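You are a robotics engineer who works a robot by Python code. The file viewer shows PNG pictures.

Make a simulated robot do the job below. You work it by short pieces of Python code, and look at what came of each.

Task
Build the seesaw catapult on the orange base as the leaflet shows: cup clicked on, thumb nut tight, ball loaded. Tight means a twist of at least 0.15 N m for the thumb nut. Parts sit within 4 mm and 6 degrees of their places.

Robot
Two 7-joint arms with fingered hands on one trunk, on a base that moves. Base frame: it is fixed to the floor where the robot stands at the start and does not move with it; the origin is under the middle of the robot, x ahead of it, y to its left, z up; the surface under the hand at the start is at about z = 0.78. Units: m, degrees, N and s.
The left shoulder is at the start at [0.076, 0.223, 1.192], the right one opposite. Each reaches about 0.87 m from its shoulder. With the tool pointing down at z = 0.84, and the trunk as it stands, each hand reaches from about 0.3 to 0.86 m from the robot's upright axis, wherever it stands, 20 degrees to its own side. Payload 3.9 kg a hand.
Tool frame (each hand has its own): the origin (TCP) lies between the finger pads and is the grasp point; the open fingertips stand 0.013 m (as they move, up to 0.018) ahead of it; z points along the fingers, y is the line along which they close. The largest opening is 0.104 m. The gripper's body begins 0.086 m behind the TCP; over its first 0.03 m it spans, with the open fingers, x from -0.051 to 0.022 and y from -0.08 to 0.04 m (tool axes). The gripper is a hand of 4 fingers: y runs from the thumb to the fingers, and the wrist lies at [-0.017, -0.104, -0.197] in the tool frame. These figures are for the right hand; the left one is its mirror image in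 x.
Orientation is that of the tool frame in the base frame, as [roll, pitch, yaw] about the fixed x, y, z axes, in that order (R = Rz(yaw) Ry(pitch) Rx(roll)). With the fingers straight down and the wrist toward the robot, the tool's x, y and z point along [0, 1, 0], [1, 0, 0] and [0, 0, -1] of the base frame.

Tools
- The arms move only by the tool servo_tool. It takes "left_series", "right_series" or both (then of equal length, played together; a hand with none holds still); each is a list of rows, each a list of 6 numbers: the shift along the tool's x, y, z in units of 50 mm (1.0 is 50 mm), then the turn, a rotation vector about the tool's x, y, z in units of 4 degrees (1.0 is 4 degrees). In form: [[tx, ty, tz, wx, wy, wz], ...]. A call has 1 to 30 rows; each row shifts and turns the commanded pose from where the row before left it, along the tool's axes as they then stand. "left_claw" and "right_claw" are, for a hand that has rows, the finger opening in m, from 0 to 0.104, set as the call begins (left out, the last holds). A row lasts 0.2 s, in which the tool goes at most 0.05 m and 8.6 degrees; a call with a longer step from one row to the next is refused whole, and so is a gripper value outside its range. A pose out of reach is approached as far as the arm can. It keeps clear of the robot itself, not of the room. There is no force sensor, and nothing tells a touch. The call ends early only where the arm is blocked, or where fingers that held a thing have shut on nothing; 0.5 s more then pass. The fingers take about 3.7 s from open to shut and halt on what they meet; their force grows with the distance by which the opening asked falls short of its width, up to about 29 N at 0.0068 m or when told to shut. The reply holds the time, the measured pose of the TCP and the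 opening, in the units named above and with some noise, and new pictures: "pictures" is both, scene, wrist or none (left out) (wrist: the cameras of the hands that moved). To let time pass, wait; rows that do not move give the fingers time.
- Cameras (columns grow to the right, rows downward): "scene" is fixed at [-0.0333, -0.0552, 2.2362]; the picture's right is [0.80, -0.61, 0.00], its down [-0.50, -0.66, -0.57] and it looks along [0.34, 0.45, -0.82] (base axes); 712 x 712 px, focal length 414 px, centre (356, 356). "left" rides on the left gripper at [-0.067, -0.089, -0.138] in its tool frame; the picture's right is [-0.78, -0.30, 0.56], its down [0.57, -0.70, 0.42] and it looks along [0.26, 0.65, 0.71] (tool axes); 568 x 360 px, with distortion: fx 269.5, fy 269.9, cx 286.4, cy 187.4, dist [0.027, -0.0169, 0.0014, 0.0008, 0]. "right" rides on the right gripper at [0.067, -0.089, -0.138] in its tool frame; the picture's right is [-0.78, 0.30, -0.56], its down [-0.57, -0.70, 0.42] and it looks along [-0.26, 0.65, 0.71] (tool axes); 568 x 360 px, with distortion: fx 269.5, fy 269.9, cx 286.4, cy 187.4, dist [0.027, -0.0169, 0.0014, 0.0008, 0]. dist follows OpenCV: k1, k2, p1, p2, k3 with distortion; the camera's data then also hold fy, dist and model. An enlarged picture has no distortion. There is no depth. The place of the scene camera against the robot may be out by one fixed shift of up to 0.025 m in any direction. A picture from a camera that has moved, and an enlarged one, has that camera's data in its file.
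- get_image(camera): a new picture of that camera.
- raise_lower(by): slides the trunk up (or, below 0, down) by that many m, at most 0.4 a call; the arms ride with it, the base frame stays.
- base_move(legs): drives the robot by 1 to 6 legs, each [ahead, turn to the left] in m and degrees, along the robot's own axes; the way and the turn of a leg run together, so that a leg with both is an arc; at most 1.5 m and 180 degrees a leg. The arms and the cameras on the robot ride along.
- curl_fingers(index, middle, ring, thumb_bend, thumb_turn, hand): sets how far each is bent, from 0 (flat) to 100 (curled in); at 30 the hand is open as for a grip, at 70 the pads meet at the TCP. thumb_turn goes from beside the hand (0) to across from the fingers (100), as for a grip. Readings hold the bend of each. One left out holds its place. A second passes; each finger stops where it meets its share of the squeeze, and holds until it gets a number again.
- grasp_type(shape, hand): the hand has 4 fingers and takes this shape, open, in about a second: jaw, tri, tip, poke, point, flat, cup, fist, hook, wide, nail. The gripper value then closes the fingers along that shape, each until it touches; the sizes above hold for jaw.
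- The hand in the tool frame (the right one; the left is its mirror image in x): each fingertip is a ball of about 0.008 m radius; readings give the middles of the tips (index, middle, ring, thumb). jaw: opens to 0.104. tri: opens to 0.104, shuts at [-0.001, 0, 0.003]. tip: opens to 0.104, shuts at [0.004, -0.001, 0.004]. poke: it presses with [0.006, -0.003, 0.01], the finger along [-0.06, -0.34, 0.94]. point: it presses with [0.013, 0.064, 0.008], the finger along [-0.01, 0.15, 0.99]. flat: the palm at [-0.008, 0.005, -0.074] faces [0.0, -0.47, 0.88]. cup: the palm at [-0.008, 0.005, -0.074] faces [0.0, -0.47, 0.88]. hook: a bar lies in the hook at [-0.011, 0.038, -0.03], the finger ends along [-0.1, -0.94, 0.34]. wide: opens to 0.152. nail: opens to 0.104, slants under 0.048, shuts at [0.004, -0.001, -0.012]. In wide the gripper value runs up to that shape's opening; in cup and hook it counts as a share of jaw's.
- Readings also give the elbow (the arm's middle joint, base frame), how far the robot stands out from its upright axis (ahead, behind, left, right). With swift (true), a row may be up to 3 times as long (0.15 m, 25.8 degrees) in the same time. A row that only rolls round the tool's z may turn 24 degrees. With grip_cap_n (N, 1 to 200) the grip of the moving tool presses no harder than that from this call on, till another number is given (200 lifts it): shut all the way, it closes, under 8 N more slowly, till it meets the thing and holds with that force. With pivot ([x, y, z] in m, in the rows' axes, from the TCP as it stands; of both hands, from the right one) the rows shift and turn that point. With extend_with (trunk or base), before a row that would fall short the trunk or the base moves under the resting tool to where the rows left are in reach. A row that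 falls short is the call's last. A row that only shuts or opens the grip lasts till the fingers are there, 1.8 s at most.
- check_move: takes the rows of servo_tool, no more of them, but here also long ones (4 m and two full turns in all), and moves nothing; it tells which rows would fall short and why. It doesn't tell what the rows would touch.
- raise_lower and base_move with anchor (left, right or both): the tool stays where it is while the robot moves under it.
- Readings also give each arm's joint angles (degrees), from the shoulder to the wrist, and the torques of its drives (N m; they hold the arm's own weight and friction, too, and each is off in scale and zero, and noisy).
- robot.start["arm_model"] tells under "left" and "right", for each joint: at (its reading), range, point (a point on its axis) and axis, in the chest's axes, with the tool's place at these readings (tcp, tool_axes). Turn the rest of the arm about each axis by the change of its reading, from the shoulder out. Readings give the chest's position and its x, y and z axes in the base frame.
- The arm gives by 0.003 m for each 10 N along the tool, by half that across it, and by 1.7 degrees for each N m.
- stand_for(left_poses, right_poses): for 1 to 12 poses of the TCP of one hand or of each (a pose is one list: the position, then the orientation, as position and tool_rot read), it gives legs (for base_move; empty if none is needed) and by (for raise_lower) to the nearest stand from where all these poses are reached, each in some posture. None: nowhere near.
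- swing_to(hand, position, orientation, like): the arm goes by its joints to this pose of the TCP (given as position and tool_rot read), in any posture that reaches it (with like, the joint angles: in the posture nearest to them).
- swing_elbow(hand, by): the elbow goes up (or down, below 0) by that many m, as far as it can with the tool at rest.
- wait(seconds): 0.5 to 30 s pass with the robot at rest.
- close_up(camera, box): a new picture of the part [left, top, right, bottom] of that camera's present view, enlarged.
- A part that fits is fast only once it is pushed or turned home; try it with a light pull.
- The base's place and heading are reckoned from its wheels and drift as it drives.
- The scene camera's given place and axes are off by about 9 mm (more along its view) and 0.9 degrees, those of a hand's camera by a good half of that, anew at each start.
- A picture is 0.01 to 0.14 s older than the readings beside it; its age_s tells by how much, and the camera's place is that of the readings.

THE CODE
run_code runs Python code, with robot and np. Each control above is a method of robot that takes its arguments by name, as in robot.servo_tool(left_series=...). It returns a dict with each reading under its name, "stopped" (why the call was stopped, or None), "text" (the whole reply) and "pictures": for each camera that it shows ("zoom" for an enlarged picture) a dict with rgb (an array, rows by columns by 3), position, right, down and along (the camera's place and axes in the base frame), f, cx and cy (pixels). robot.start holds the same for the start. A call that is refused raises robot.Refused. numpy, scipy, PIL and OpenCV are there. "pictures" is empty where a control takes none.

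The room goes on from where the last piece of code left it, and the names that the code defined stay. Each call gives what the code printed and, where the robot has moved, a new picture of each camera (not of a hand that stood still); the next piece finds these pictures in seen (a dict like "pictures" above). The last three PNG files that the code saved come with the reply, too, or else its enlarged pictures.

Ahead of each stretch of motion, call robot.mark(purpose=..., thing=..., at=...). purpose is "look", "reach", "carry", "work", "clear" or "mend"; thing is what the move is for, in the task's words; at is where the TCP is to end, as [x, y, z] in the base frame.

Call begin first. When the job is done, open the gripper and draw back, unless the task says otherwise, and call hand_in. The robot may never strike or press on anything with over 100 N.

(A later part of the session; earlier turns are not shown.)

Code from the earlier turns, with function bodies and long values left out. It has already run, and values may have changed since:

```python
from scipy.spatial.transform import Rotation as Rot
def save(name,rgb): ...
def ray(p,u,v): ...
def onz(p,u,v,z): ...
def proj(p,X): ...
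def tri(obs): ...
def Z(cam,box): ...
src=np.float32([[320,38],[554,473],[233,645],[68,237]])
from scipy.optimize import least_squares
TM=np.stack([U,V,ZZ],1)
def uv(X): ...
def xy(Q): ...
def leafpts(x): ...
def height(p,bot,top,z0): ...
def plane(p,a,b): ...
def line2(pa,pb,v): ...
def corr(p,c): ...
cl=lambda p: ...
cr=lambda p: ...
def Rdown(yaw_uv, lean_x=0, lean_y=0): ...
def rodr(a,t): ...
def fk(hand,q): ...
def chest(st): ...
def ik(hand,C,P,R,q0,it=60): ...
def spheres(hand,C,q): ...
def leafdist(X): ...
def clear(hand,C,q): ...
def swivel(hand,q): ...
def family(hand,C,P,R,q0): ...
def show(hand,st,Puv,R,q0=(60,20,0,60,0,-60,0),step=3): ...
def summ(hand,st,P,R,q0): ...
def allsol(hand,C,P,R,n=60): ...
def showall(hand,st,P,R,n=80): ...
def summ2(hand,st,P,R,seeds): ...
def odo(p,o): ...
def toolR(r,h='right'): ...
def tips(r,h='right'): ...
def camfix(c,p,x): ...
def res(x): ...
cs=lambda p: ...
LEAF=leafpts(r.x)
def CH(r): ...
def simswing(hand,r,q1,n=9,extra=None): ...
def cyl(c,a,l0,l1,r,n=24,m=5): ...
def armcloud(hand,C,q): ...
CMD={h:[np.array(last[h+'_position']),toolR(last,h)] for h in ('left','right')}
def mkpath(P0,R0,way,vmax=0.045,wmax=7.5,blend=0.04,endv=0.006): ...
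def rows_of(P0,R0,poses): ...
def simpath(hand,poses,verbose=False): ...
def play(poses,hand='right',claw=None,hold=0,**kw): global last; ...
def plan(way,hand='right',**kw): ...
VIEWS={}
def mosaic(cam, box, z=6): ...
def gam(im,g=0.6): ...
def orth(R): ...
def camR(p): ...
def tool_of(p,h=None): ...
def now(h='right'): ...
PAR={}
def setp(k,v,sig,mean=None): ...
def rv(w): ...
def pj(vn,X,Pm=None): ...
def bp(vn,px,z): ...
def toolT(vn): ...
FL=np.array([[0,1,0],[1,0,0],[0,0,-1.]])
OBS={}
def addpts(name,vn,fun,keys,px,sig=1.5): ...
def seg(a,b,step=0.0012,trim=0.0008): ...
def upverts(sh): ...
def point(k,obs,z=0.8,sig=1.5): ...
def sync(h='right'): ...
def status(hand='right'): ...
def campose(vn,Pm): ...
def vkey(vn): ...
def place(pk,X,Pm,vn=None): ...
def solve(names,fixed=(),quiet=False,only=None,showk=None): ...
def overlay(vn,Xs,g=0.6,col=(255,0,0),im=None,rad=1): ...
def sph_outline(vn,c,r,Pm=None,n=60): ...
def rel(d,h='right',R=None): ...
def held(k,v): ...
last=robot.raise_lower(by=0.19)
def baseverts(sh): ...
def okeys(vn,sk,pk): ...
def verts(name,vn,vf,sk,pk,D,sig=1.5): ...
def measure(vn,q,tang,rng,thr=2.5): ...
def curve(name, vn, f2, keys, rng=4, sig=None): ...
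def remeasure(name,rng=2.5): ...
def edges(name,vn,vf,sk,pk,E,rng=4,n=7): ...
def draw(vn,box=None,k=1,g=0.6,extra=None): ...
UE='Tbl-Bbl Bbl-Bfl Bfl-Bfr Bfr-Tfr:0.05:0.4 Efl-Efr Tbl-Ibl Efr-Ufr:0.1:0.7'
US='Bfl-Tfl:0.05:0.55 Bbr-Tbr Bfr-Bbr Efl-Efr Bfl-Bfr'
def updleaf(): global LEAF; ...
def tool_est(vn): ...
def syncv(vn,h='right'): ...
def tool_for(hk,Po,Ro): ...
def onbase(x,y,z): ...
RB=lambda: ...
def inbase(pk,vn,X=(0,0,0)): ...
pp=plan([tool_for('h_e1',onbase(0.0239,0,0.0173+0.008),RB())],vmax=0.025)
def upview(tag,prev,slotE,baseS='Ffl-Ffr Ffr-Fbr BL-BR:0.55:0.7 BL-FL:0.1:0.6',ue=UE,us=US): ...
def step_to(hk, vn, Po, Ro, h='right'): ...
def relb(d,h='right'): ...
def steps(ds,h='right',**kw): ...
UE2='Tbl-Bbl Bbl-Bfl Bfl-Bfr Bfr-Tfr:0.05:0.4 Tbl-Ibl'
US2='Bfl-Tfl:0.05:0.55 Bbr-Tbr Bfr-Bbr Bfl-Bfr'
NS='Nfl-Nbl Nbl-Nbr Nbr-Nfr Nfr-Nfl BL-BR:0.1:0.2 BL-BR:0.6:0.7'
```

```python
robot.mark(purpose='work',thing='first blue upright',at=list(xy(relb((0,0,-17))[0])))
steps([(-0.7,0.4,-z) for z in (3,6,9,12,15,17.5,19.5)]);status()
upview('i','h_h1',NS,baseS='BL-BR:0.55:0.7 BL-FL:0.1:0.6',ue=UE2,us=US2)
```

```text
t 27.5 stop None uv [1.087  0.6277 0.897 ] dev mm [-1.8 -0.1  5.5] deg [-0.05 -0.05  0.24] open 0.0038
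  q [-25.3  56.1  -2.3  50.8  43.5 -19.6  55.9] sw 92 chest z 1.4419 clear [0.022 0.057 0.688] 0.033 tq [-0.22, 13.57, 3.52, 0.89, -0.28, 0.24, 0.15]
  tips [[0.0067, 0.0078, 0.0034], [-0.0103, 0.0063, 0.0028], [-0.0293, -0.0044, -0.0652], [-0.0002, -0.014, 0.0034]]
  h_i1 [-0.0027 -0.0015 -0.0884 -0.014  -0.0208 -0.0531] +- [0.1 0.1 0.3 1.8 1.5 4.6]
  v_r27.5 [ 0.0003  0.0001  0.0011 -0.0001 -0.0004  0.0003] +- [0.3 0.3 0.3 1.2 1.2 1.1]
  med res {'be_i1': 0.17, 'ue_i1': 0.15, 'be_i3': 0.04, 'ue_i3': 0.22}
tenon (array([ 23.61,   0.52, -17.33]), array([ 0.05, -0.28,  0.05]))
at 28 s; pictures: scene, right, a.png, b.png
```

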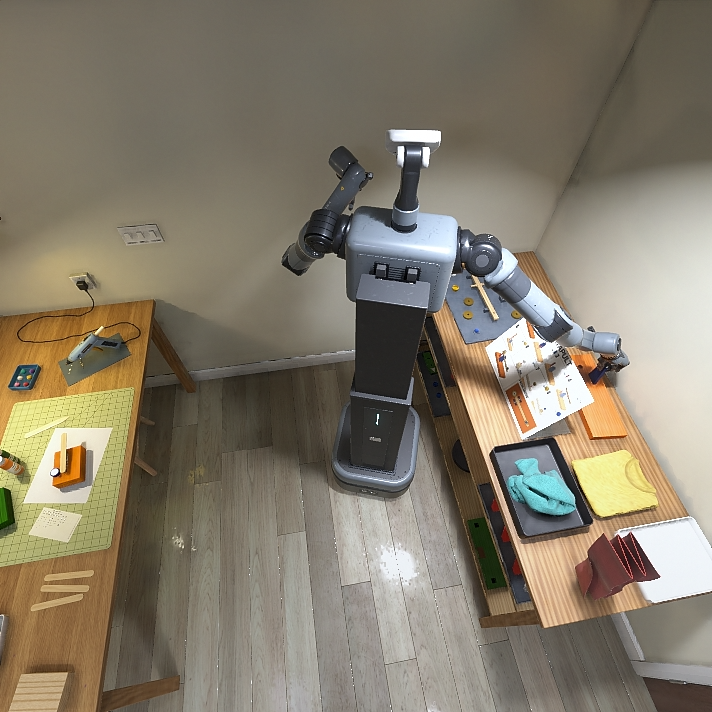

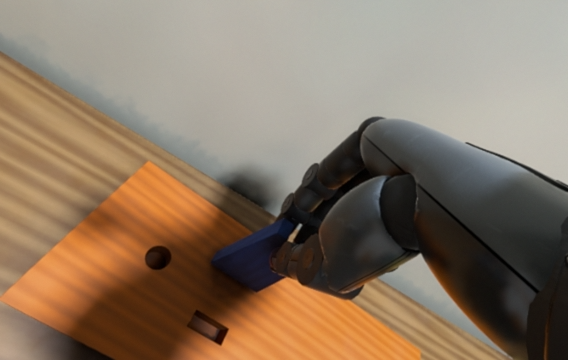

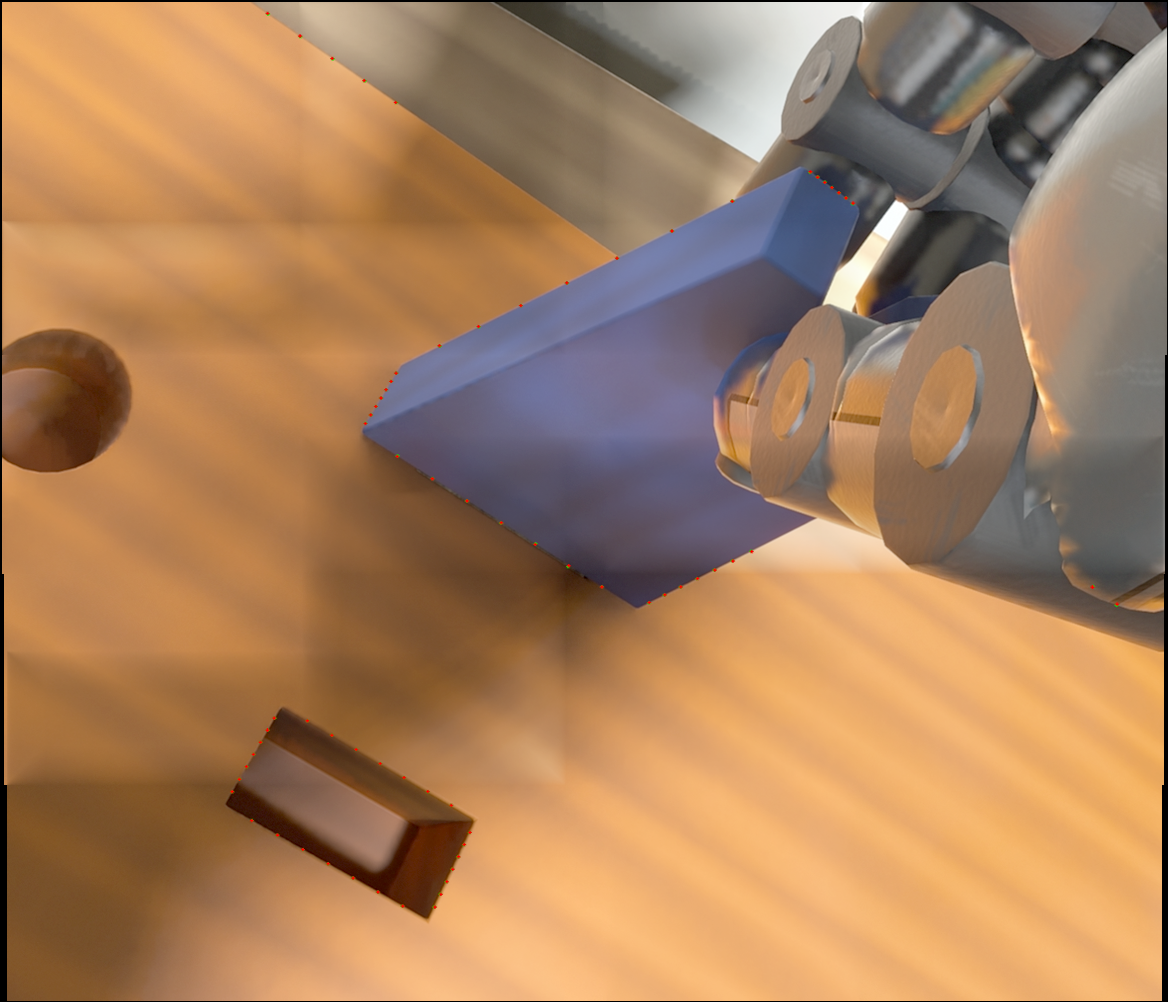

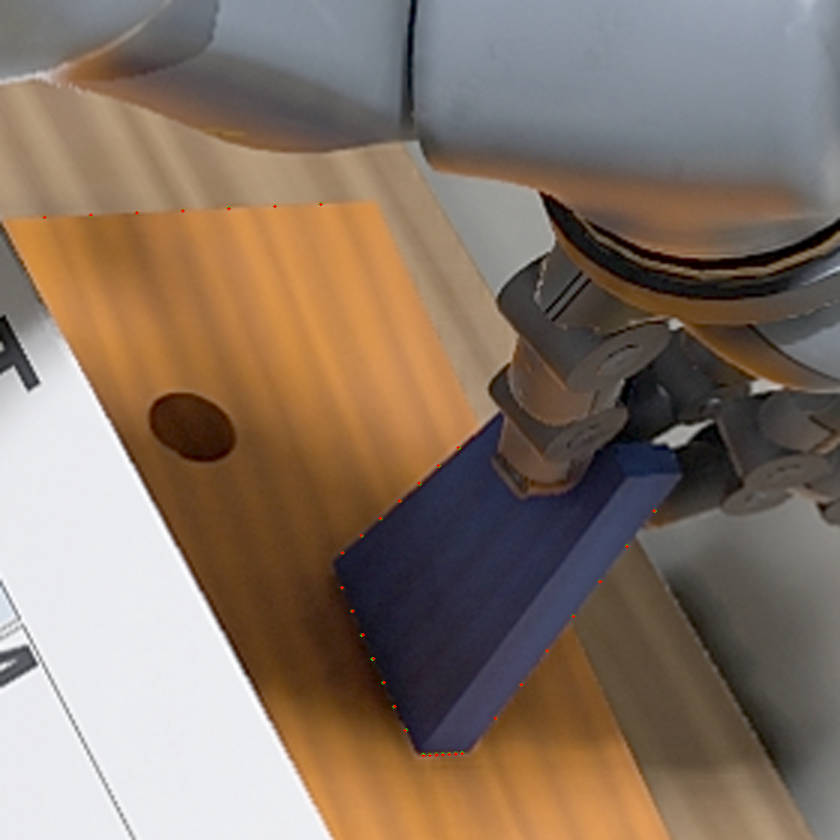

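```python
solve(list(OBS),showk=['right','base']);updleaf()
C=CH(last)
for cz in (1.44,1.485):
    Cc=(np.r_[C[0][:2],cz],C[1])
    for n,P,R in (('near',onbase(-0.0195,0,0.088),Rdown(-3,1.2)),('near',onbase(-0.0195,0,0.090),Rdown(0,3)),('beam',onbase(0.003,-0.04,0.086),Rdown(-4,0)),('beamtilt',onbase(0.003,-0.038,0.072),Rdown(-4,0,10)),('beamtilt',onbase(0.003,-0.038,0.072),Rdown(-4,0,20)),('post',onbase(0,0.062,0.07),Rdown(35)),('w',onbase(0,0.062,0.10),Rdown(30)),('up2',(0.8975,1.197,0.893),Rdown(3))):
        F=[q for q in family('right',Cc,xy(np.array(P)),R,(0,20,70,80,10,-60,10) if n!='up2' else (20,40,-10,50,10,-60,90)) if q[5]<0 and -25<swivel('right',q)<110]
        print(cz,n,' '.join('%d:%.0f'%(swivel('right',q),1000*leafdist(armcloud('right',Cc,q)).min()) for q in F))
print(uv(Rdown(-4,0,20)@np.array([-0.017,-0.104,-0.197])))
im=draw('i3',extra=uv(armcloud('right',C,last['right_joint angles'])));save('a.png',im)
```

```text
base [ 1.0594  0.63    0.8091  0.0001 -0.0002 -0.1054] +- [0.8 0.8 1.5 0.9 1.  1.5]
  right [-0.0014  0.0011 -0.003   0.0008 -0.0043  0.0139] +- [0.6 0.6 1.4 1.6 1.9 1.3]
  med res {'k_0': 3.3, 'k_1': 3.55, 'k_2': 2.71, 'k_3': 3.02, 'p_w3_d2': 3.33, 'be_h1': 0.09, 'ue_h1': 0.12, 'be_h3': 0.13, 'ue_h3': 0.05, 'be_i1': 0.12, 'ue_i1': 0.14, 'be_i3': 0.03, 'ue_i3': 0.19}
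[0.4192 0.2997] [[0.8795 0.8559 1.0421]
 [0.8737 0.4368 1.0421]
 [0.7231 0.4388 0.783 ]
 [0.7289 0.858  0.783 ]]
1.44 near -20:37 -11:40 -1:41 7:36 16:32 26:28 35:22 45:14 55:7 64:3 73:0 82:0 91:0 98:0 105:0
1.44 near -19:46 -10:48 0:48 8:45 18:41 28:38 38:33 47:26 57:19 67:14 77:8 86:3 94:1 102:0 109:0
1.44 beam -21:45 -11:47 -1:48 8:43 18:39 28:35 38:31 48:28 58:22 67:16 77:10 85:4 94:2 101:0 107:0
1.44 beamtilt -24:31 -13:32 -3:34 7:36 18:38 29:39 40:37 51:33 62:30 73:27 84:23 94:17 103:10
1.44 beamtilt -21:26 -8:26 5:27 18:28 31:29 44:30 57:30 70:30 83:30 95:30 106:29
1.44 post -17:72 -5:71 6:69 18:68 30:67 42:67 54:68 66:70 78:72 90:75 101:79
1.44 w -23:77 -12:78 -2:80 8:78 18:77 29:76 40:75 51:75 62:75 73:75 84:73 95:70 106:69
1.44 up2 -24:269 -18:264 -11:258 -4:252 3:245 11:238 20:232 30:226 39:222 49:218 59:217 69:217 79:220 88:225 98:232 108:239
1.485 near -24:37 -14:39 -5:42 4:45 14:39 24:32 33:23 43:15 53:8 62:3 71:0 79:0 87:0 94:0 101:0 106:0
1.485 near -23:45 -13:48 -3:50 6:53 16:49 26:44 36:36 46:28 56:21 66:15 75:9 84:4 92:1 99:0 105:0
1.485 beam -20:46 -9:48 1:51 12:51 22:46 33:41 43:34 54:26 64:19 73:13 82:7 89:3 95:1 99:0 102:0 104:1 104:2
1.485 beamtilt 
1.485 beamtilt 
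1.485 post 
1.485 w -21:76 -9:77 2:78 14:80 26:82 39:84 51:85 63:86 76:87 88:88 99:87
1.485 up2 
[-0.1096 -0.0759  0.1793]
at 28 s; pictures: a.png
```

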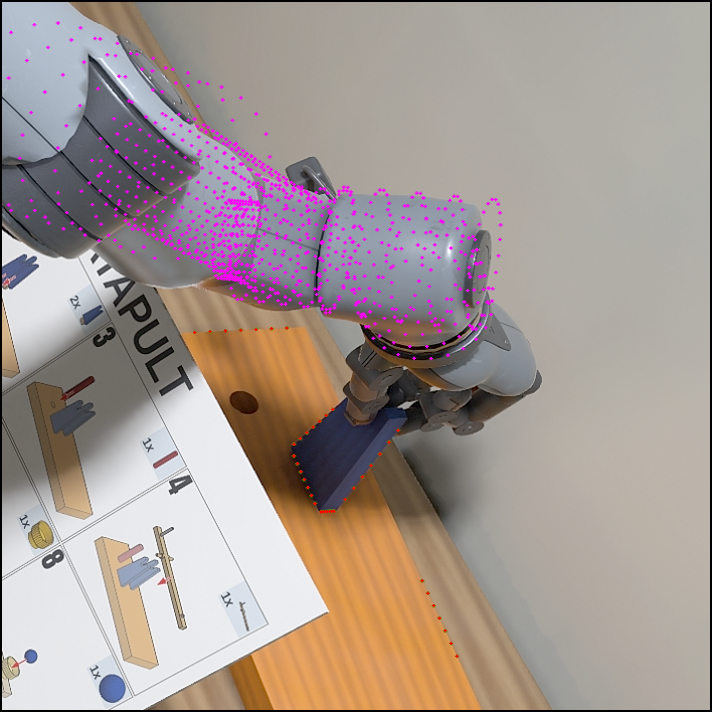

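```python
robot.mark(purpose='clear',thing='first blue upright',at=list(xy([1.07,0.68,1.0])))
P0=uv(CMD['right'][0]);R_=CMD['right'][1]
pp=[(xy(P0+[0,0,0.0015]),R_),(xy(P0+[0,0,0.0025]),R_),(xy(P0+[0,0,0.0025]),R_)]
pp+=mkpath(*pp[-1],[(xy(P0+[0,0,0.06]),R_),(xy([1.065,0.70,1.01]),Rdown(-2))],blend=0.02,endv=0.02)
play(pp,claw=0.034);status()
C=CH(last);Pt=xy([0.897,1.19,0.97])
F=[q for q in family('right',C,Pt,Rdown(3.2),(20,40,-10,50,10,-60,90)) if q[5]<0]
for swt in (-10,5):
    q1=min(F,key=lambda q:abs(swivel('right',q)-swt));print(np.round(q1));simswing('right',last,q1,7)
    q=q1
    for P,R in mkpath(Pt,Rdown(3.2),[(xy([0.99,0.92,1.03]),Rdown(-1)),(xy([1.04,0.632,0.95]),Rdown(-3,1.2)),(xy([1.04,0.632,0.897]),Rdown(-3,1.2))]): q,e=ik('right',C,P,R,q)
    print(np.round(q),swivel('right',q),leafdist(armcloud('right',C,q)).min())
```

```text
t 29.8 stop None uv [1.0642 0.7018 1.0133] dev mm [-0.8  1.8  3.3] deg [ 0.13 -0.05  0.18] open 0.0336
  q [-46.2  62.6  13.8  85.9  32.5 -38.7  74.4] sw 95 chest z 1.4411 clear [0.085 0.081 0.615] 0.097 tq [-0.55, 11.31, 8.02, 1.4, -1.02, 0.24, 0.23]
  tips [[0.0088, 0.0256, 0.0041], [-0.011, 0.0248, 0.0047], [-0.0303, -0.0062, -0.0543], [-0.0004, -0.0255, 0.0025]]
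[ 30.   3.  23.  55. -39. -63.  64.]
  0.00 [1.0647 0.7019 1.0123] z [-0. -0. -1.] tipsmax [1.135 0.704 1.012] [0.085 0.081 0.615]
  0.17 [1.085  0.7344 1.0002] z [ 0.08  0.03 -1.  ] tipsmax [1.154 0.74  1.005] [0.064 0.065 0.582]
  0.33 [1.086  0.7838 0.9755] z [ 0.1   0.04 -0.99] tipsmax [1.155 0.793 0.982] [0.037 0.066 0.53 ]
  0.50 [1.0678 0.8572 0.9479] z [ 0.09  0.05 -0.99] tipsmax [1.137 0.868 0.954] [0.017 0.083 0.456]
  0.67 [1.0304 0.9549 0.9305] z [ 0.05  0.04 -1.  ] tipsmax [1.1   0.964 0.934] [0.077 0.119 0.359]
  0.83 [0.9733 1.07   0.9352] z [ 0.01  0.03 -1.  ] tipsmax [1.043 1.074 0.936] [0.166 0.173 0.248]
  1.00 [0.897 1.19  0.97 ] z [-0.  0. -1.] tipsmax [0.969 1.194 0.97 ] [0.262 0.247 0.136]
[-11.  21.  57.  65.  14. -43.  11.] 20.124275500313175 0.031110544977358316
[ 26.  12.   7.  57. -26. -68.  71.]
  0.00 [1.0647 0.7019 1.0123] z [-0. -0. -1.] tipsmax [1.135 0.704 1.012] [0.085 0.081 0.615]
  0.17 [1.0721 0.7338 0.9865] z [ 0.03  0.01 -1.  ] tipsmax [1.142 0.74  0.989] [0.056 0.075 0.58 ]
  0.33 [1.0651 0.788  0.9551] z [ 0.03  0.02 -1.  ] tipsmax [1.135 0.796 0.957] [0.024 0.083 0.524]
  0.50 [1.0441 0.8661 0.9283] z [ 0.02  0.03 -1.  ] tipsmax [1.114 0.875 0.929] [0.01  0.103 0.446]
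  0.67 [1.0092 0.9649 0.9169] z [-0.01  0.02 -1.  ] tipsmax [1.079 0.972 0.918] [0.078 0.136 0.349]
  0.83 [0.9602 1.0765 0.9293] z [-0.02  0.01 -1.  ] tipsmax [1.03  1.079 0.931] [0.169 0.184 0.242]
  1.00 [0.897 1.19  0.97 ] z [-0.  0. -1.] tipsmax [0.969 1.194 0.97 ] [0.238 0.247 0.136]
[-20.  26.  43.  66.  20. -40.  25.] 38.524569831671975 0.019469690085158867
at 30 s; pictures: scene, right
```

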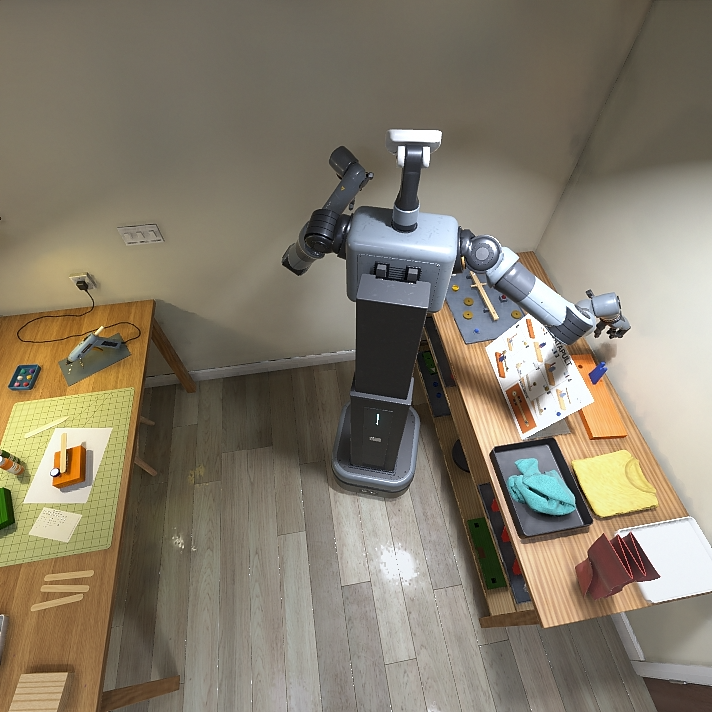

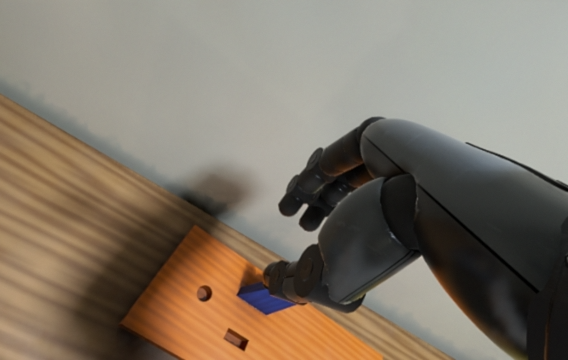

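```python
VIEWS['j1']=mosaic('right',[110,215,380,360],4)
robot.mark(purpose='reach',thing='second blue upright',at=list(xy([0.8975,1.197,0.893])))
pp=plan([((1.0,0.90,1.04),Rdown(0)),((0.93,1.08,1.04),Rdown(2))],endv=0.02);simpath('right',pp);play(pp);status()
C=CH(last);Pt=xy([0.897,1.185,0.975])
F=[q for q in family('right',C,Pt,Rdown(3.2),(20,40,-10,50,10,-60,90)) if q[5]<0]
q1=min(F,key=lambda q:abs(swivel('right',q)+10));print(np.round(q1));simswing('right',last,q1,7)
VIEWS['k1']=mosaic('right',[60,200,330,360],4);save('a.png',gam(VIEWS['k1']['rgb']))
```

```text
sim: n 11 min clear [0.084 0.086 0.244 0.095] err 0.0000 q [  7.  56. -22.  93.  17. -79.  92.] sw 64
t 32.4 stop None uv [0.9289 1.0821 1.0437] dev mm [-1.1  2.1  3.7] deg [ 0.08 -0.16  0.16] open 0.0336
  q [  7.5  55.7 -21.9  93.4  17.5 -80.2  91.9] sw 64 chest z 1.4417 clear [0.183 0.216 0.241] 0.206 tq [10.5, 11.07, 7.68, 5.16, -1.38, 0.17, 0.17]
  tips [[0.0088, 0.0256, 0.0041], [-0.011, 0.0248, 0.0047], [-0.0303, -0.0062, -0.0543], [-0.0004, -0.0255, 0.0025]]
[ 29.   3.  23.  57. -38. -64.  63.]
  0.00 [0.9289 1.0819 1.0451] z [-0. -0. -1.] tipsmax [1.    1.084 1.045] [0.183 0.216 0.241]
  0.17 [0.9548 1.1193 1.0702] z [ 0.06  0.1  -0.99] tipsmax [1.026 1.12  1.075] [0.193 0.193 0.218]
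  0.33 [0.9736 1.1403 1.0816] z [ 0.1   0.15 -0.98] tipsmax [1.043 1.141 1.089] [0.19  0.177 0.202]
  0.50 [0.9811 1.1517 1.0757] z [ 0.12  0.16 -0.98] tipsmax [1.051 1.154 1.084] [0.194 0.17  0.19 ]
  0.67 [0.9729 1.16   1.0529] z [ 0.11  0.14 -0.98] tipsmax [1.043 1.163 1.06 ] [0.207 0.178 0.177]
  0.83 [0.9456 1.1702 1.0174] z [ 0.06  0.08 -0.99] tipsmax [1.015 1.171 1.022] [0.229 0.203 0.161]
  1.00 [0.897 1.185 0.975] z [-0.  0. -1.] tipsmax [0.969 1.189 0.975] [0.261 0.247 0.141]
at 32 s; pictures: scene, right, a.png
```

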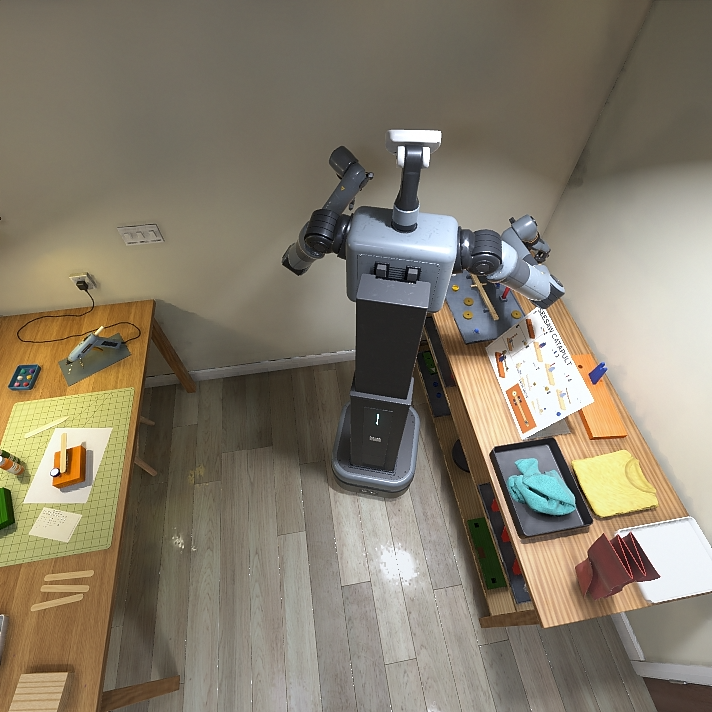

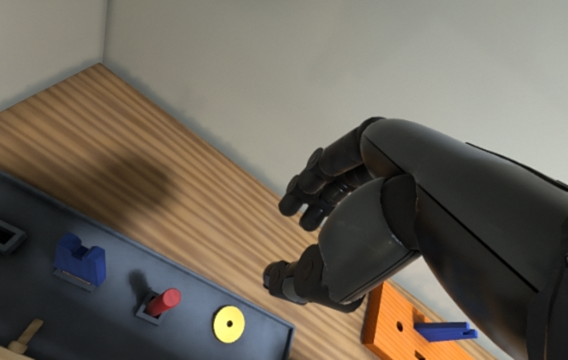

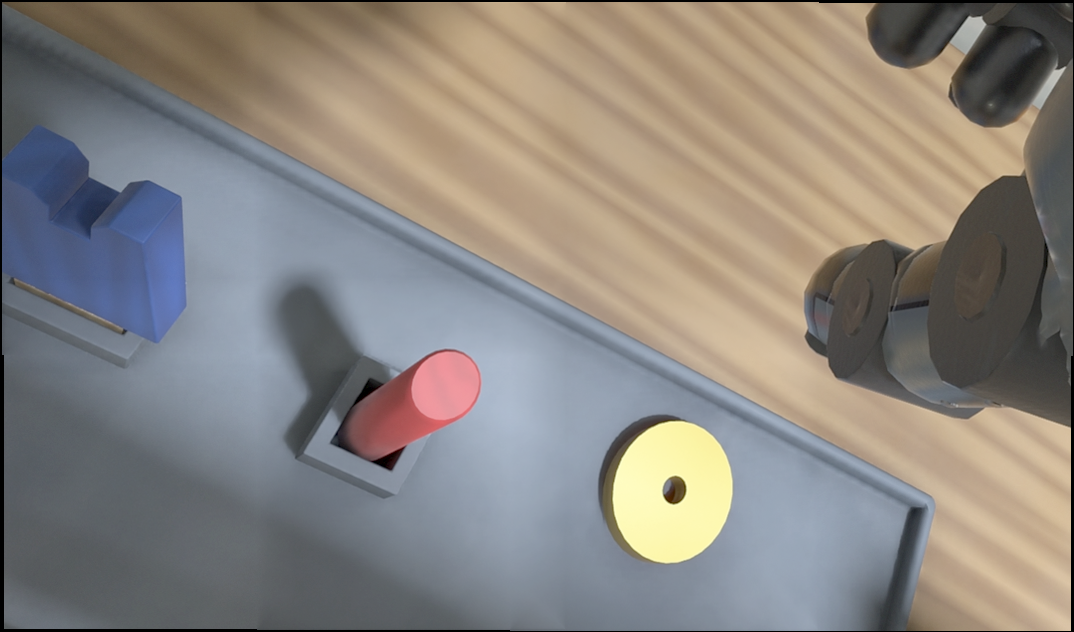

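```python
def swing(Puv,R,sw,h='right',q0=None,dry=False):
    global last
    C=CH(last);Pt=xy(np.array(Puv,float));F=[q for q in family(h,C,Pt,R,last[h+'_joint angles'] if q0 is None else q0) if q[5]<0]
    q1=min(F,key=lambda q:abs(swivel(h,q)-sw))
    if dry: print(np.round(q1));simswing(h,last,q1,9);return
    last=robot.swing_to(hand=h,position=[float(x) for x in Pt],orientation=[float(x) for x in Rot.from_matrix(R).as_euler('xyz',degrees=True)],like=[float(x) for x in q1]);CMD[h]=[Pt,R]
point('post',[('k1',446,385)]);point('w3',[('k1',674.5,490)])
verts('up2_k1','k1',upverts,'s_up','up2',dict(Tbl=(39,125),Tbr=(182,196),Tfr=(143,243),Bfr=(156,343),Bbr=(187,305),Ibr=(148,180)))
solve(list(OBS),showk=['up2','p_post','p_w3'])
swing((0.9,1.195,0.965),Rdown(3.2),-10,q0=q1);status()
pp=plan([((0.9012,1.1975,0.93),Rdown(3.2)),((0.9012,1.1975,0.8935),Rdown(3.2))],blend=0.015,vmax=0.025);simpath('right',pp)
print(robot.check_move(right_series=rows_of(*CMD['right'],pp))['text'])
play(pp);status()
p=VIEWS['l1']=mosaic('right',[175,190,330,305]);save('a.png',draw('l1',extra=place('up2',np.array(list(upverts(PAR['s_up']).values())),PAR)))
```

```text
p_post [0.9013 1.1069 0.8797] +- [0.8 0.7 1.3]
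  p_w3 [0.9267 1.0093 0.793 ] +- [0.9 0.9 1.6]
  up2 [ 0.8971  1.197   0.8021 -0.0006  0.0012  0.0478] +- [0.9 0.7 1.3 1.5 1.5 4.5]
  med res {'k_0': 3.17, 'k_1': 3.43, 'k_2': 2.79, 'k_3': 3.1, 'p_w3_d2': 3.62, 'ue_h3': 0.05, 'be_i1': 0.13, 'ue_i1': 0.12, 'be_i3': 0.03, 'ue_i3': 0.19, 'p_post_k1': 0.52, 'p_w3_k1': 0.49, 'up2_k1': 0.51}
t 34.6 stop None uv [0.8984 1.1964 0.9647] dev mm [-1.6  1.4 -0.3] deg [ 0.04  0.06 -0.26] open 0.0337
  q [ 30.8   4.5  21.8  51.5 -38.4 -62.3  65.9] sw -13 chest z 1.4422 clear [0.261 0.245 0.129] 0.270 tq [15.6, 5.73, -2.06, 9.11, -1.12, 0.3, 0.13]
  tips [[0.0088, 0.0256, 0.0041], [-0.011, 0.0248, 0.0047], [-0.0303, -0.0062, -0.0543], [-0.0004, -0.0255, 0.0025]]
sim: n 5 min clear [0.251 0.243 0.128 0.26 ] err 0.0001 q [ 36.   9.  18.  27. -41. -49.  80.] sw -15
every row is in reach
right fingertips at the last pose, as now bent (base frame): [[1.388, 0.625, 0.89], [1.379, 0.607, 0.89], [1.342, 0.603, 0.948], [1.338, 0.638, 0.891]]
t 36.1 stop None uv [0.9006 1.1977 0.8919] dev mm [-0.6  0.2 -1.6] deg [-0.03  0.02 -0.12] open 0.0337
  q [ 36.7   9.7  17.6  26.  -41.  -49.   80.9] sw -16 chest z 1.4422 clear [0.251 0.243 0.127] 0.260 tq [17.25, 6.86, -1.96, 7.63, -1.16, 0.25, 0.19]
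  tips [[0.0088, 0.0256, 0.0041], [-0.011, 0.0248, 0.0047], [-0.0303, -0.0062, -0.0543], [-0.0004, -0.0255, 0.0025]]
at 36 s; pictures: scene, right, a.png
```

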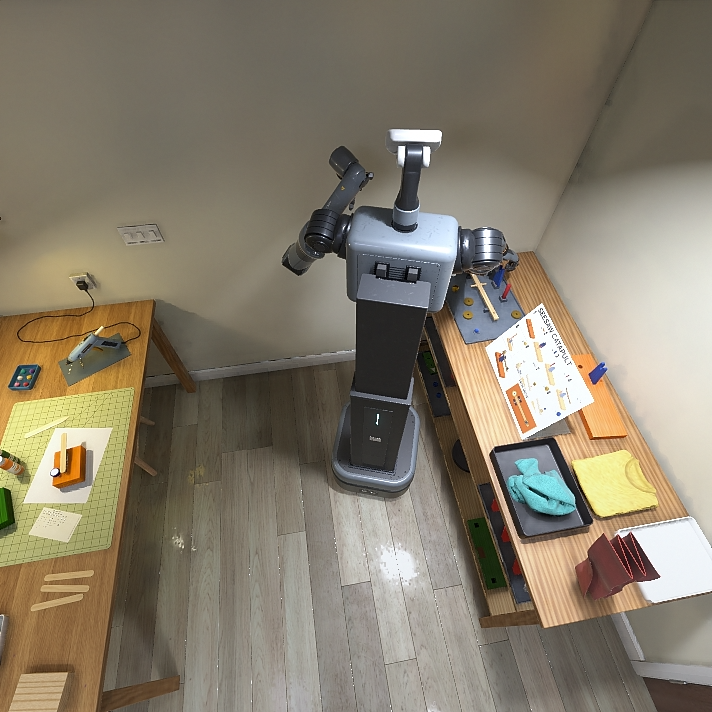

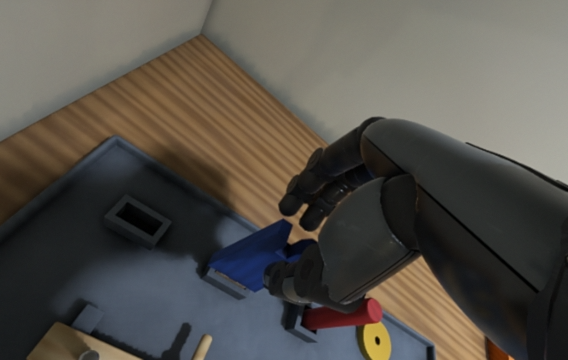

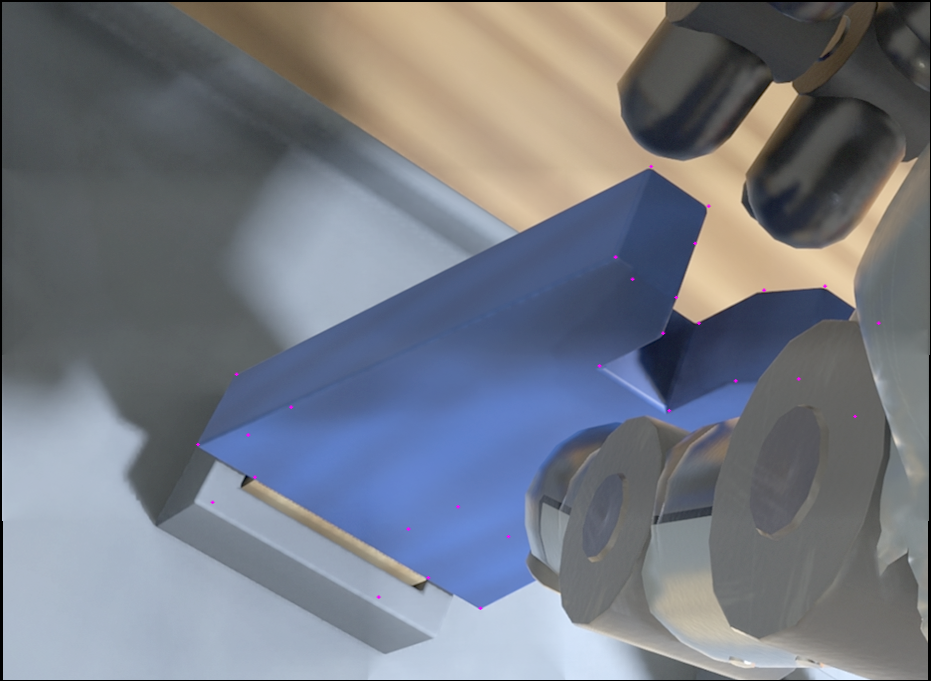

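```python
VIEWS['l2']=mosaic('right',[30,280,430,360],4)
play([],claw=0.0,hold=1,grip_cap_n=20);status()
robot.mark(purpose='carry',thing='second blue upright',at=list(xy(onbase(-0.02,0,0.088))))
play(plan([rel((0,0,0.04))],vmax=0.016,endv=0.016));status()
p=VIEWS['m1']=mosaic('right',[175,190,330,305]);held('h_m1',PAR['h_g1'])
for rg in (16,8,3):
    edges('ue_m1','m1',upverts,'s_up','h_m1',UE,rg);solve(['ue_m1'],only=['h_m1'],quiet=rg>3)
save('a.png',draw('m1'))
tgt=tool_for('h_m1',onbase(-0.0239,0,0.0173+0.012),RB())
pp=plan([((0.93,1.18,1.02),Rdown(3)),((1.02,0.92,1.05),Rdown(0)),(tgt[0]+[0,0.03,0.07],tgt[1]),(tgt[0]+[0,0,0.04],tgt[1]),tgt],blend=0.03);simpath('right',pp,True)
print(robot.check_move(right_series=rows_of(*CMD['right'],pp))['text'])
```

```text
t 38.0 stop None uv [0.9006 1.1978 0.8921] dev mm [-0.6  0.3 -1.4] deg [-0.05  0.06 -0.15] open 0.0066
  q [ 36.7   9.7  17.6  26.1 -41.  -49.   80.9] sw -16 chest z 1.4422 clear [0.252 0.243 0.127] 0.261 tq [17.04, 6.43, -1.32, 7.98, -1.1, 0.21, 0.16]
  tips [[0.0084, 0.0103, 0.0044], [-0.0105, 0.0087, 0.0035], [-0.03, -0.0074, -0.0587], [0.0, -0.0113, 0.0021]]
t 39.1 stop None uv [0.8991 1.1976 0.9324] dev mm [-2.1  0.1 -1.1] deg [ 0.09  0.04 -0.21] open 0.0062
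  q [ 32.2   6.4  20.4  42.5 -39.1 -57.1  71.3] sw -12 chest z 1.4422 clear [0.255 0.244 0.128] 0.263 tq [16.84, 6.12, -1.77, 8.33, -1.34, 0.37, 0.2]
  tips [[0.0084, 0.0103, 0.0044], [-0.0109, 0.0085, 0.0042], [-0.0302, -0.005, -0.064], [0.0, -0.0113, 0.0021]]
  h_m1 [-0.0036 -0.0013 -0.0883 -0.0115  0.0207 -0.0379] +- [0.2 0.2 0.5 1.7 2.1 5.7]
  med res {'ue_m1': 0.12}
[0.907 1.194 0.95 ] [ 31.   6.  21.  47. -38. -60.  68.] -12 [0.254 0.238 0.132 0.263]
[0.917 1.188 0.982] [ 31.   6.  23.  54. -37. -64.  63.] -12 [0.254 0.227 0.138 0.263]
[0.931 1.172 1.014] [ 30.   6.  25.  61. -35. -68.  57.] -11 [0.252 0.214 0.153 0.26 ]
[0.945 1.137 1.025] [ 26.   6.  27.  69. -33. -70.  52.] -10 [0.236 0.2   0.188 0.248]
[0.959 1.096 1.03 ] [ 22.   6.  29.  75. -30. -71.  47.] -9 [0.202 0.186 0.227 0.227]
[0.973 1.056 1.034] [ 19.   7.  32.  80. -27. -71.  43.] -7 [0.171 0.172 0.267 0.198]
[0.987 1.015 1.039] [ 15.   8.  35.  84. -24. -72.  39.] -6 [0.145 0.158 0.307 0.174]
[1.001 0.975 1.044] [ 13.  10.  38.  87. -20. -72.  35.] -3 [0.126 0.144 0.347 0.156]
[1.015 0.934 1.048] [ 10.  11.  41.  89. -17. -72.  32.] -1 [0.116 0.13  0.387 0.146]
[1.022 0.892 1.044] [  6.  12.  44.  91. -13. -71.  29.] 1 [0.109 0.123 0.427 0.136]
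[1.025 0.85  1.035] [  3.  12.  47.  93. -10. -69.  26.] 4 [0.106 0.121 0.467 0.128]
[1.028 0.808 1.027] [ -1.  12.  50.  93.  -6. -67.  24.] 6 [0.107 0.118 0.507 0.121]
[1.03  0.765 1.018] [ -4.  13.  54.  93.  -2. -65.  21.] 9 [0.106 0.116 0.546 0.115]
[1.033 0.723 1.009] [ -7.  14.  57.  92.   3. -63.  18.] 12 [0.104 0.113 0.587 0.109]
[1.036 0.681 1.   ] [-10.  15.  59.  89.   7. -60.  16.] 15 [0.099 0.111 0.626 0.103]
[1.037 0.647 0.978] [-12.  16.  61.  84.  11. -55.  13.] 18 [0.084 0.109 0.649 0.089]
[1.037 0.634 0.951] [-12.  17.  61.  79.  12. -51.  11.] 18 [0.064 0.109 0.65  0.07 ]
[1.037 0.633 0.933] [-12.  17.  61.  75.  12. -47.  11.] 18 [0.048 0.109 0.649 0.054]
[1.037 0.633 0.927] [-11.  17.  61.  74.  12. -46.  11.] 18 [0.043 0.109 0.648 0.049]
sim: n 19 min clear [0.043 0.109 0.132 0.049] err 0.0001 q [-11.  17.  61.  74.  12. -46.  11.] sw 18
every row is in reach
right fingertips at the last pose, as now bent (base frame): [[1.226, 0.067, 0.923], [1.215, 0.051, 0.923], [1.192, 0.043, 0.99], [1.203, 0.072, 0.924]]
at 39 s; pictures: scene, right, a.png
```

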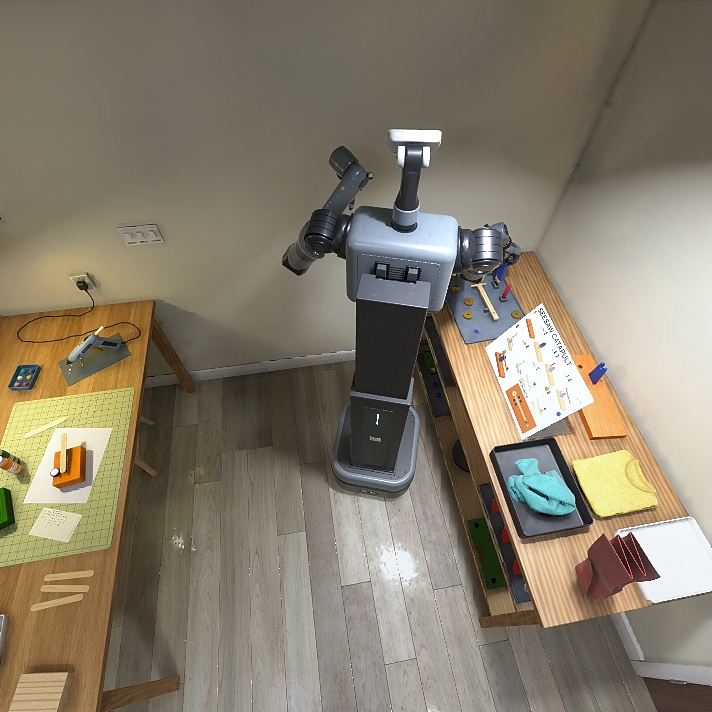

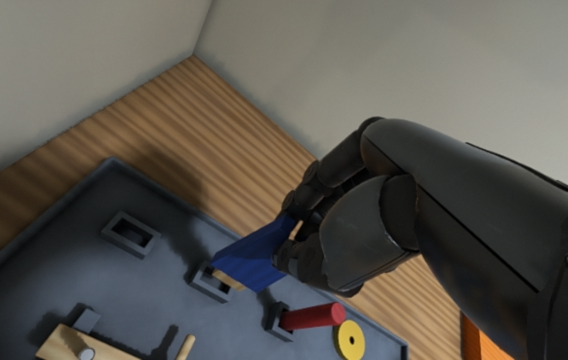

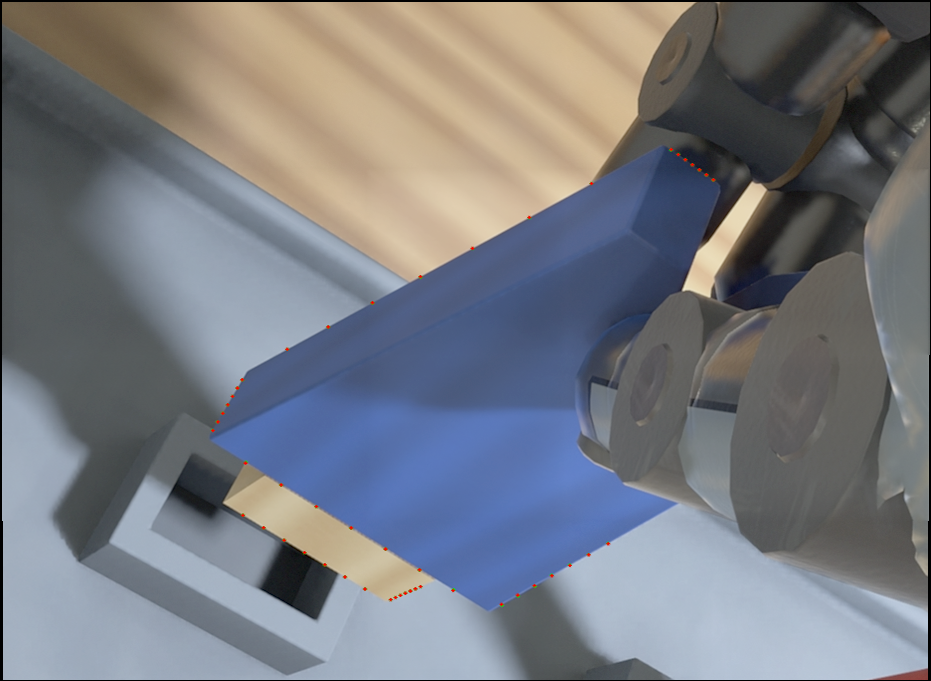

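```python
play(pp);status()
VIEWS['n1']=mosaic('right',[150,190,345,360]);VIEWS['n3']=mosaic('scene',[540,300,658,418]);VIEWS['n3']['hand']='n1';held('h_n1',PAR['h_m1']);vkey('n1')
VIEWS['n2']=mosaic('right',[20,130,330,300],3.5)
bv=lambda:place('base',np.array(list(baseverts(PAR['s_base']).values())),PAR)
save('a.png',draw('n1',extra=bv()));save('b.png',draw('n3',[150,200,510,560],2.5));save('c.png',draw('n2',extra=bv()))
```

```text
t 43.4 stop None uv [1.0364 0.6329 0.9253] dev mm [-0.9  0.2 -1.4] deg [ 0.19  0.11 -0.24] open 0.0057
  q [-17.8  20.3  52.   74.2  15.3 -44.2  19.4] sw 29 chest z 1.4422 clear [0.033 0.109 0.665] 0.039 tq [-0.26, 12.88, 3.52, 8.32, -0.92, 0.69, 0.12]
  tips [[0.0084, 0.0103, 0.0044], [-0.0109, 0.0085, 0.0042], [-0.0299, -0.0037, -0.0654], [0.0, -0.0113, 0.0021]]
at 43 s; pictures: scene, right, a.png, b.png, c.png
```

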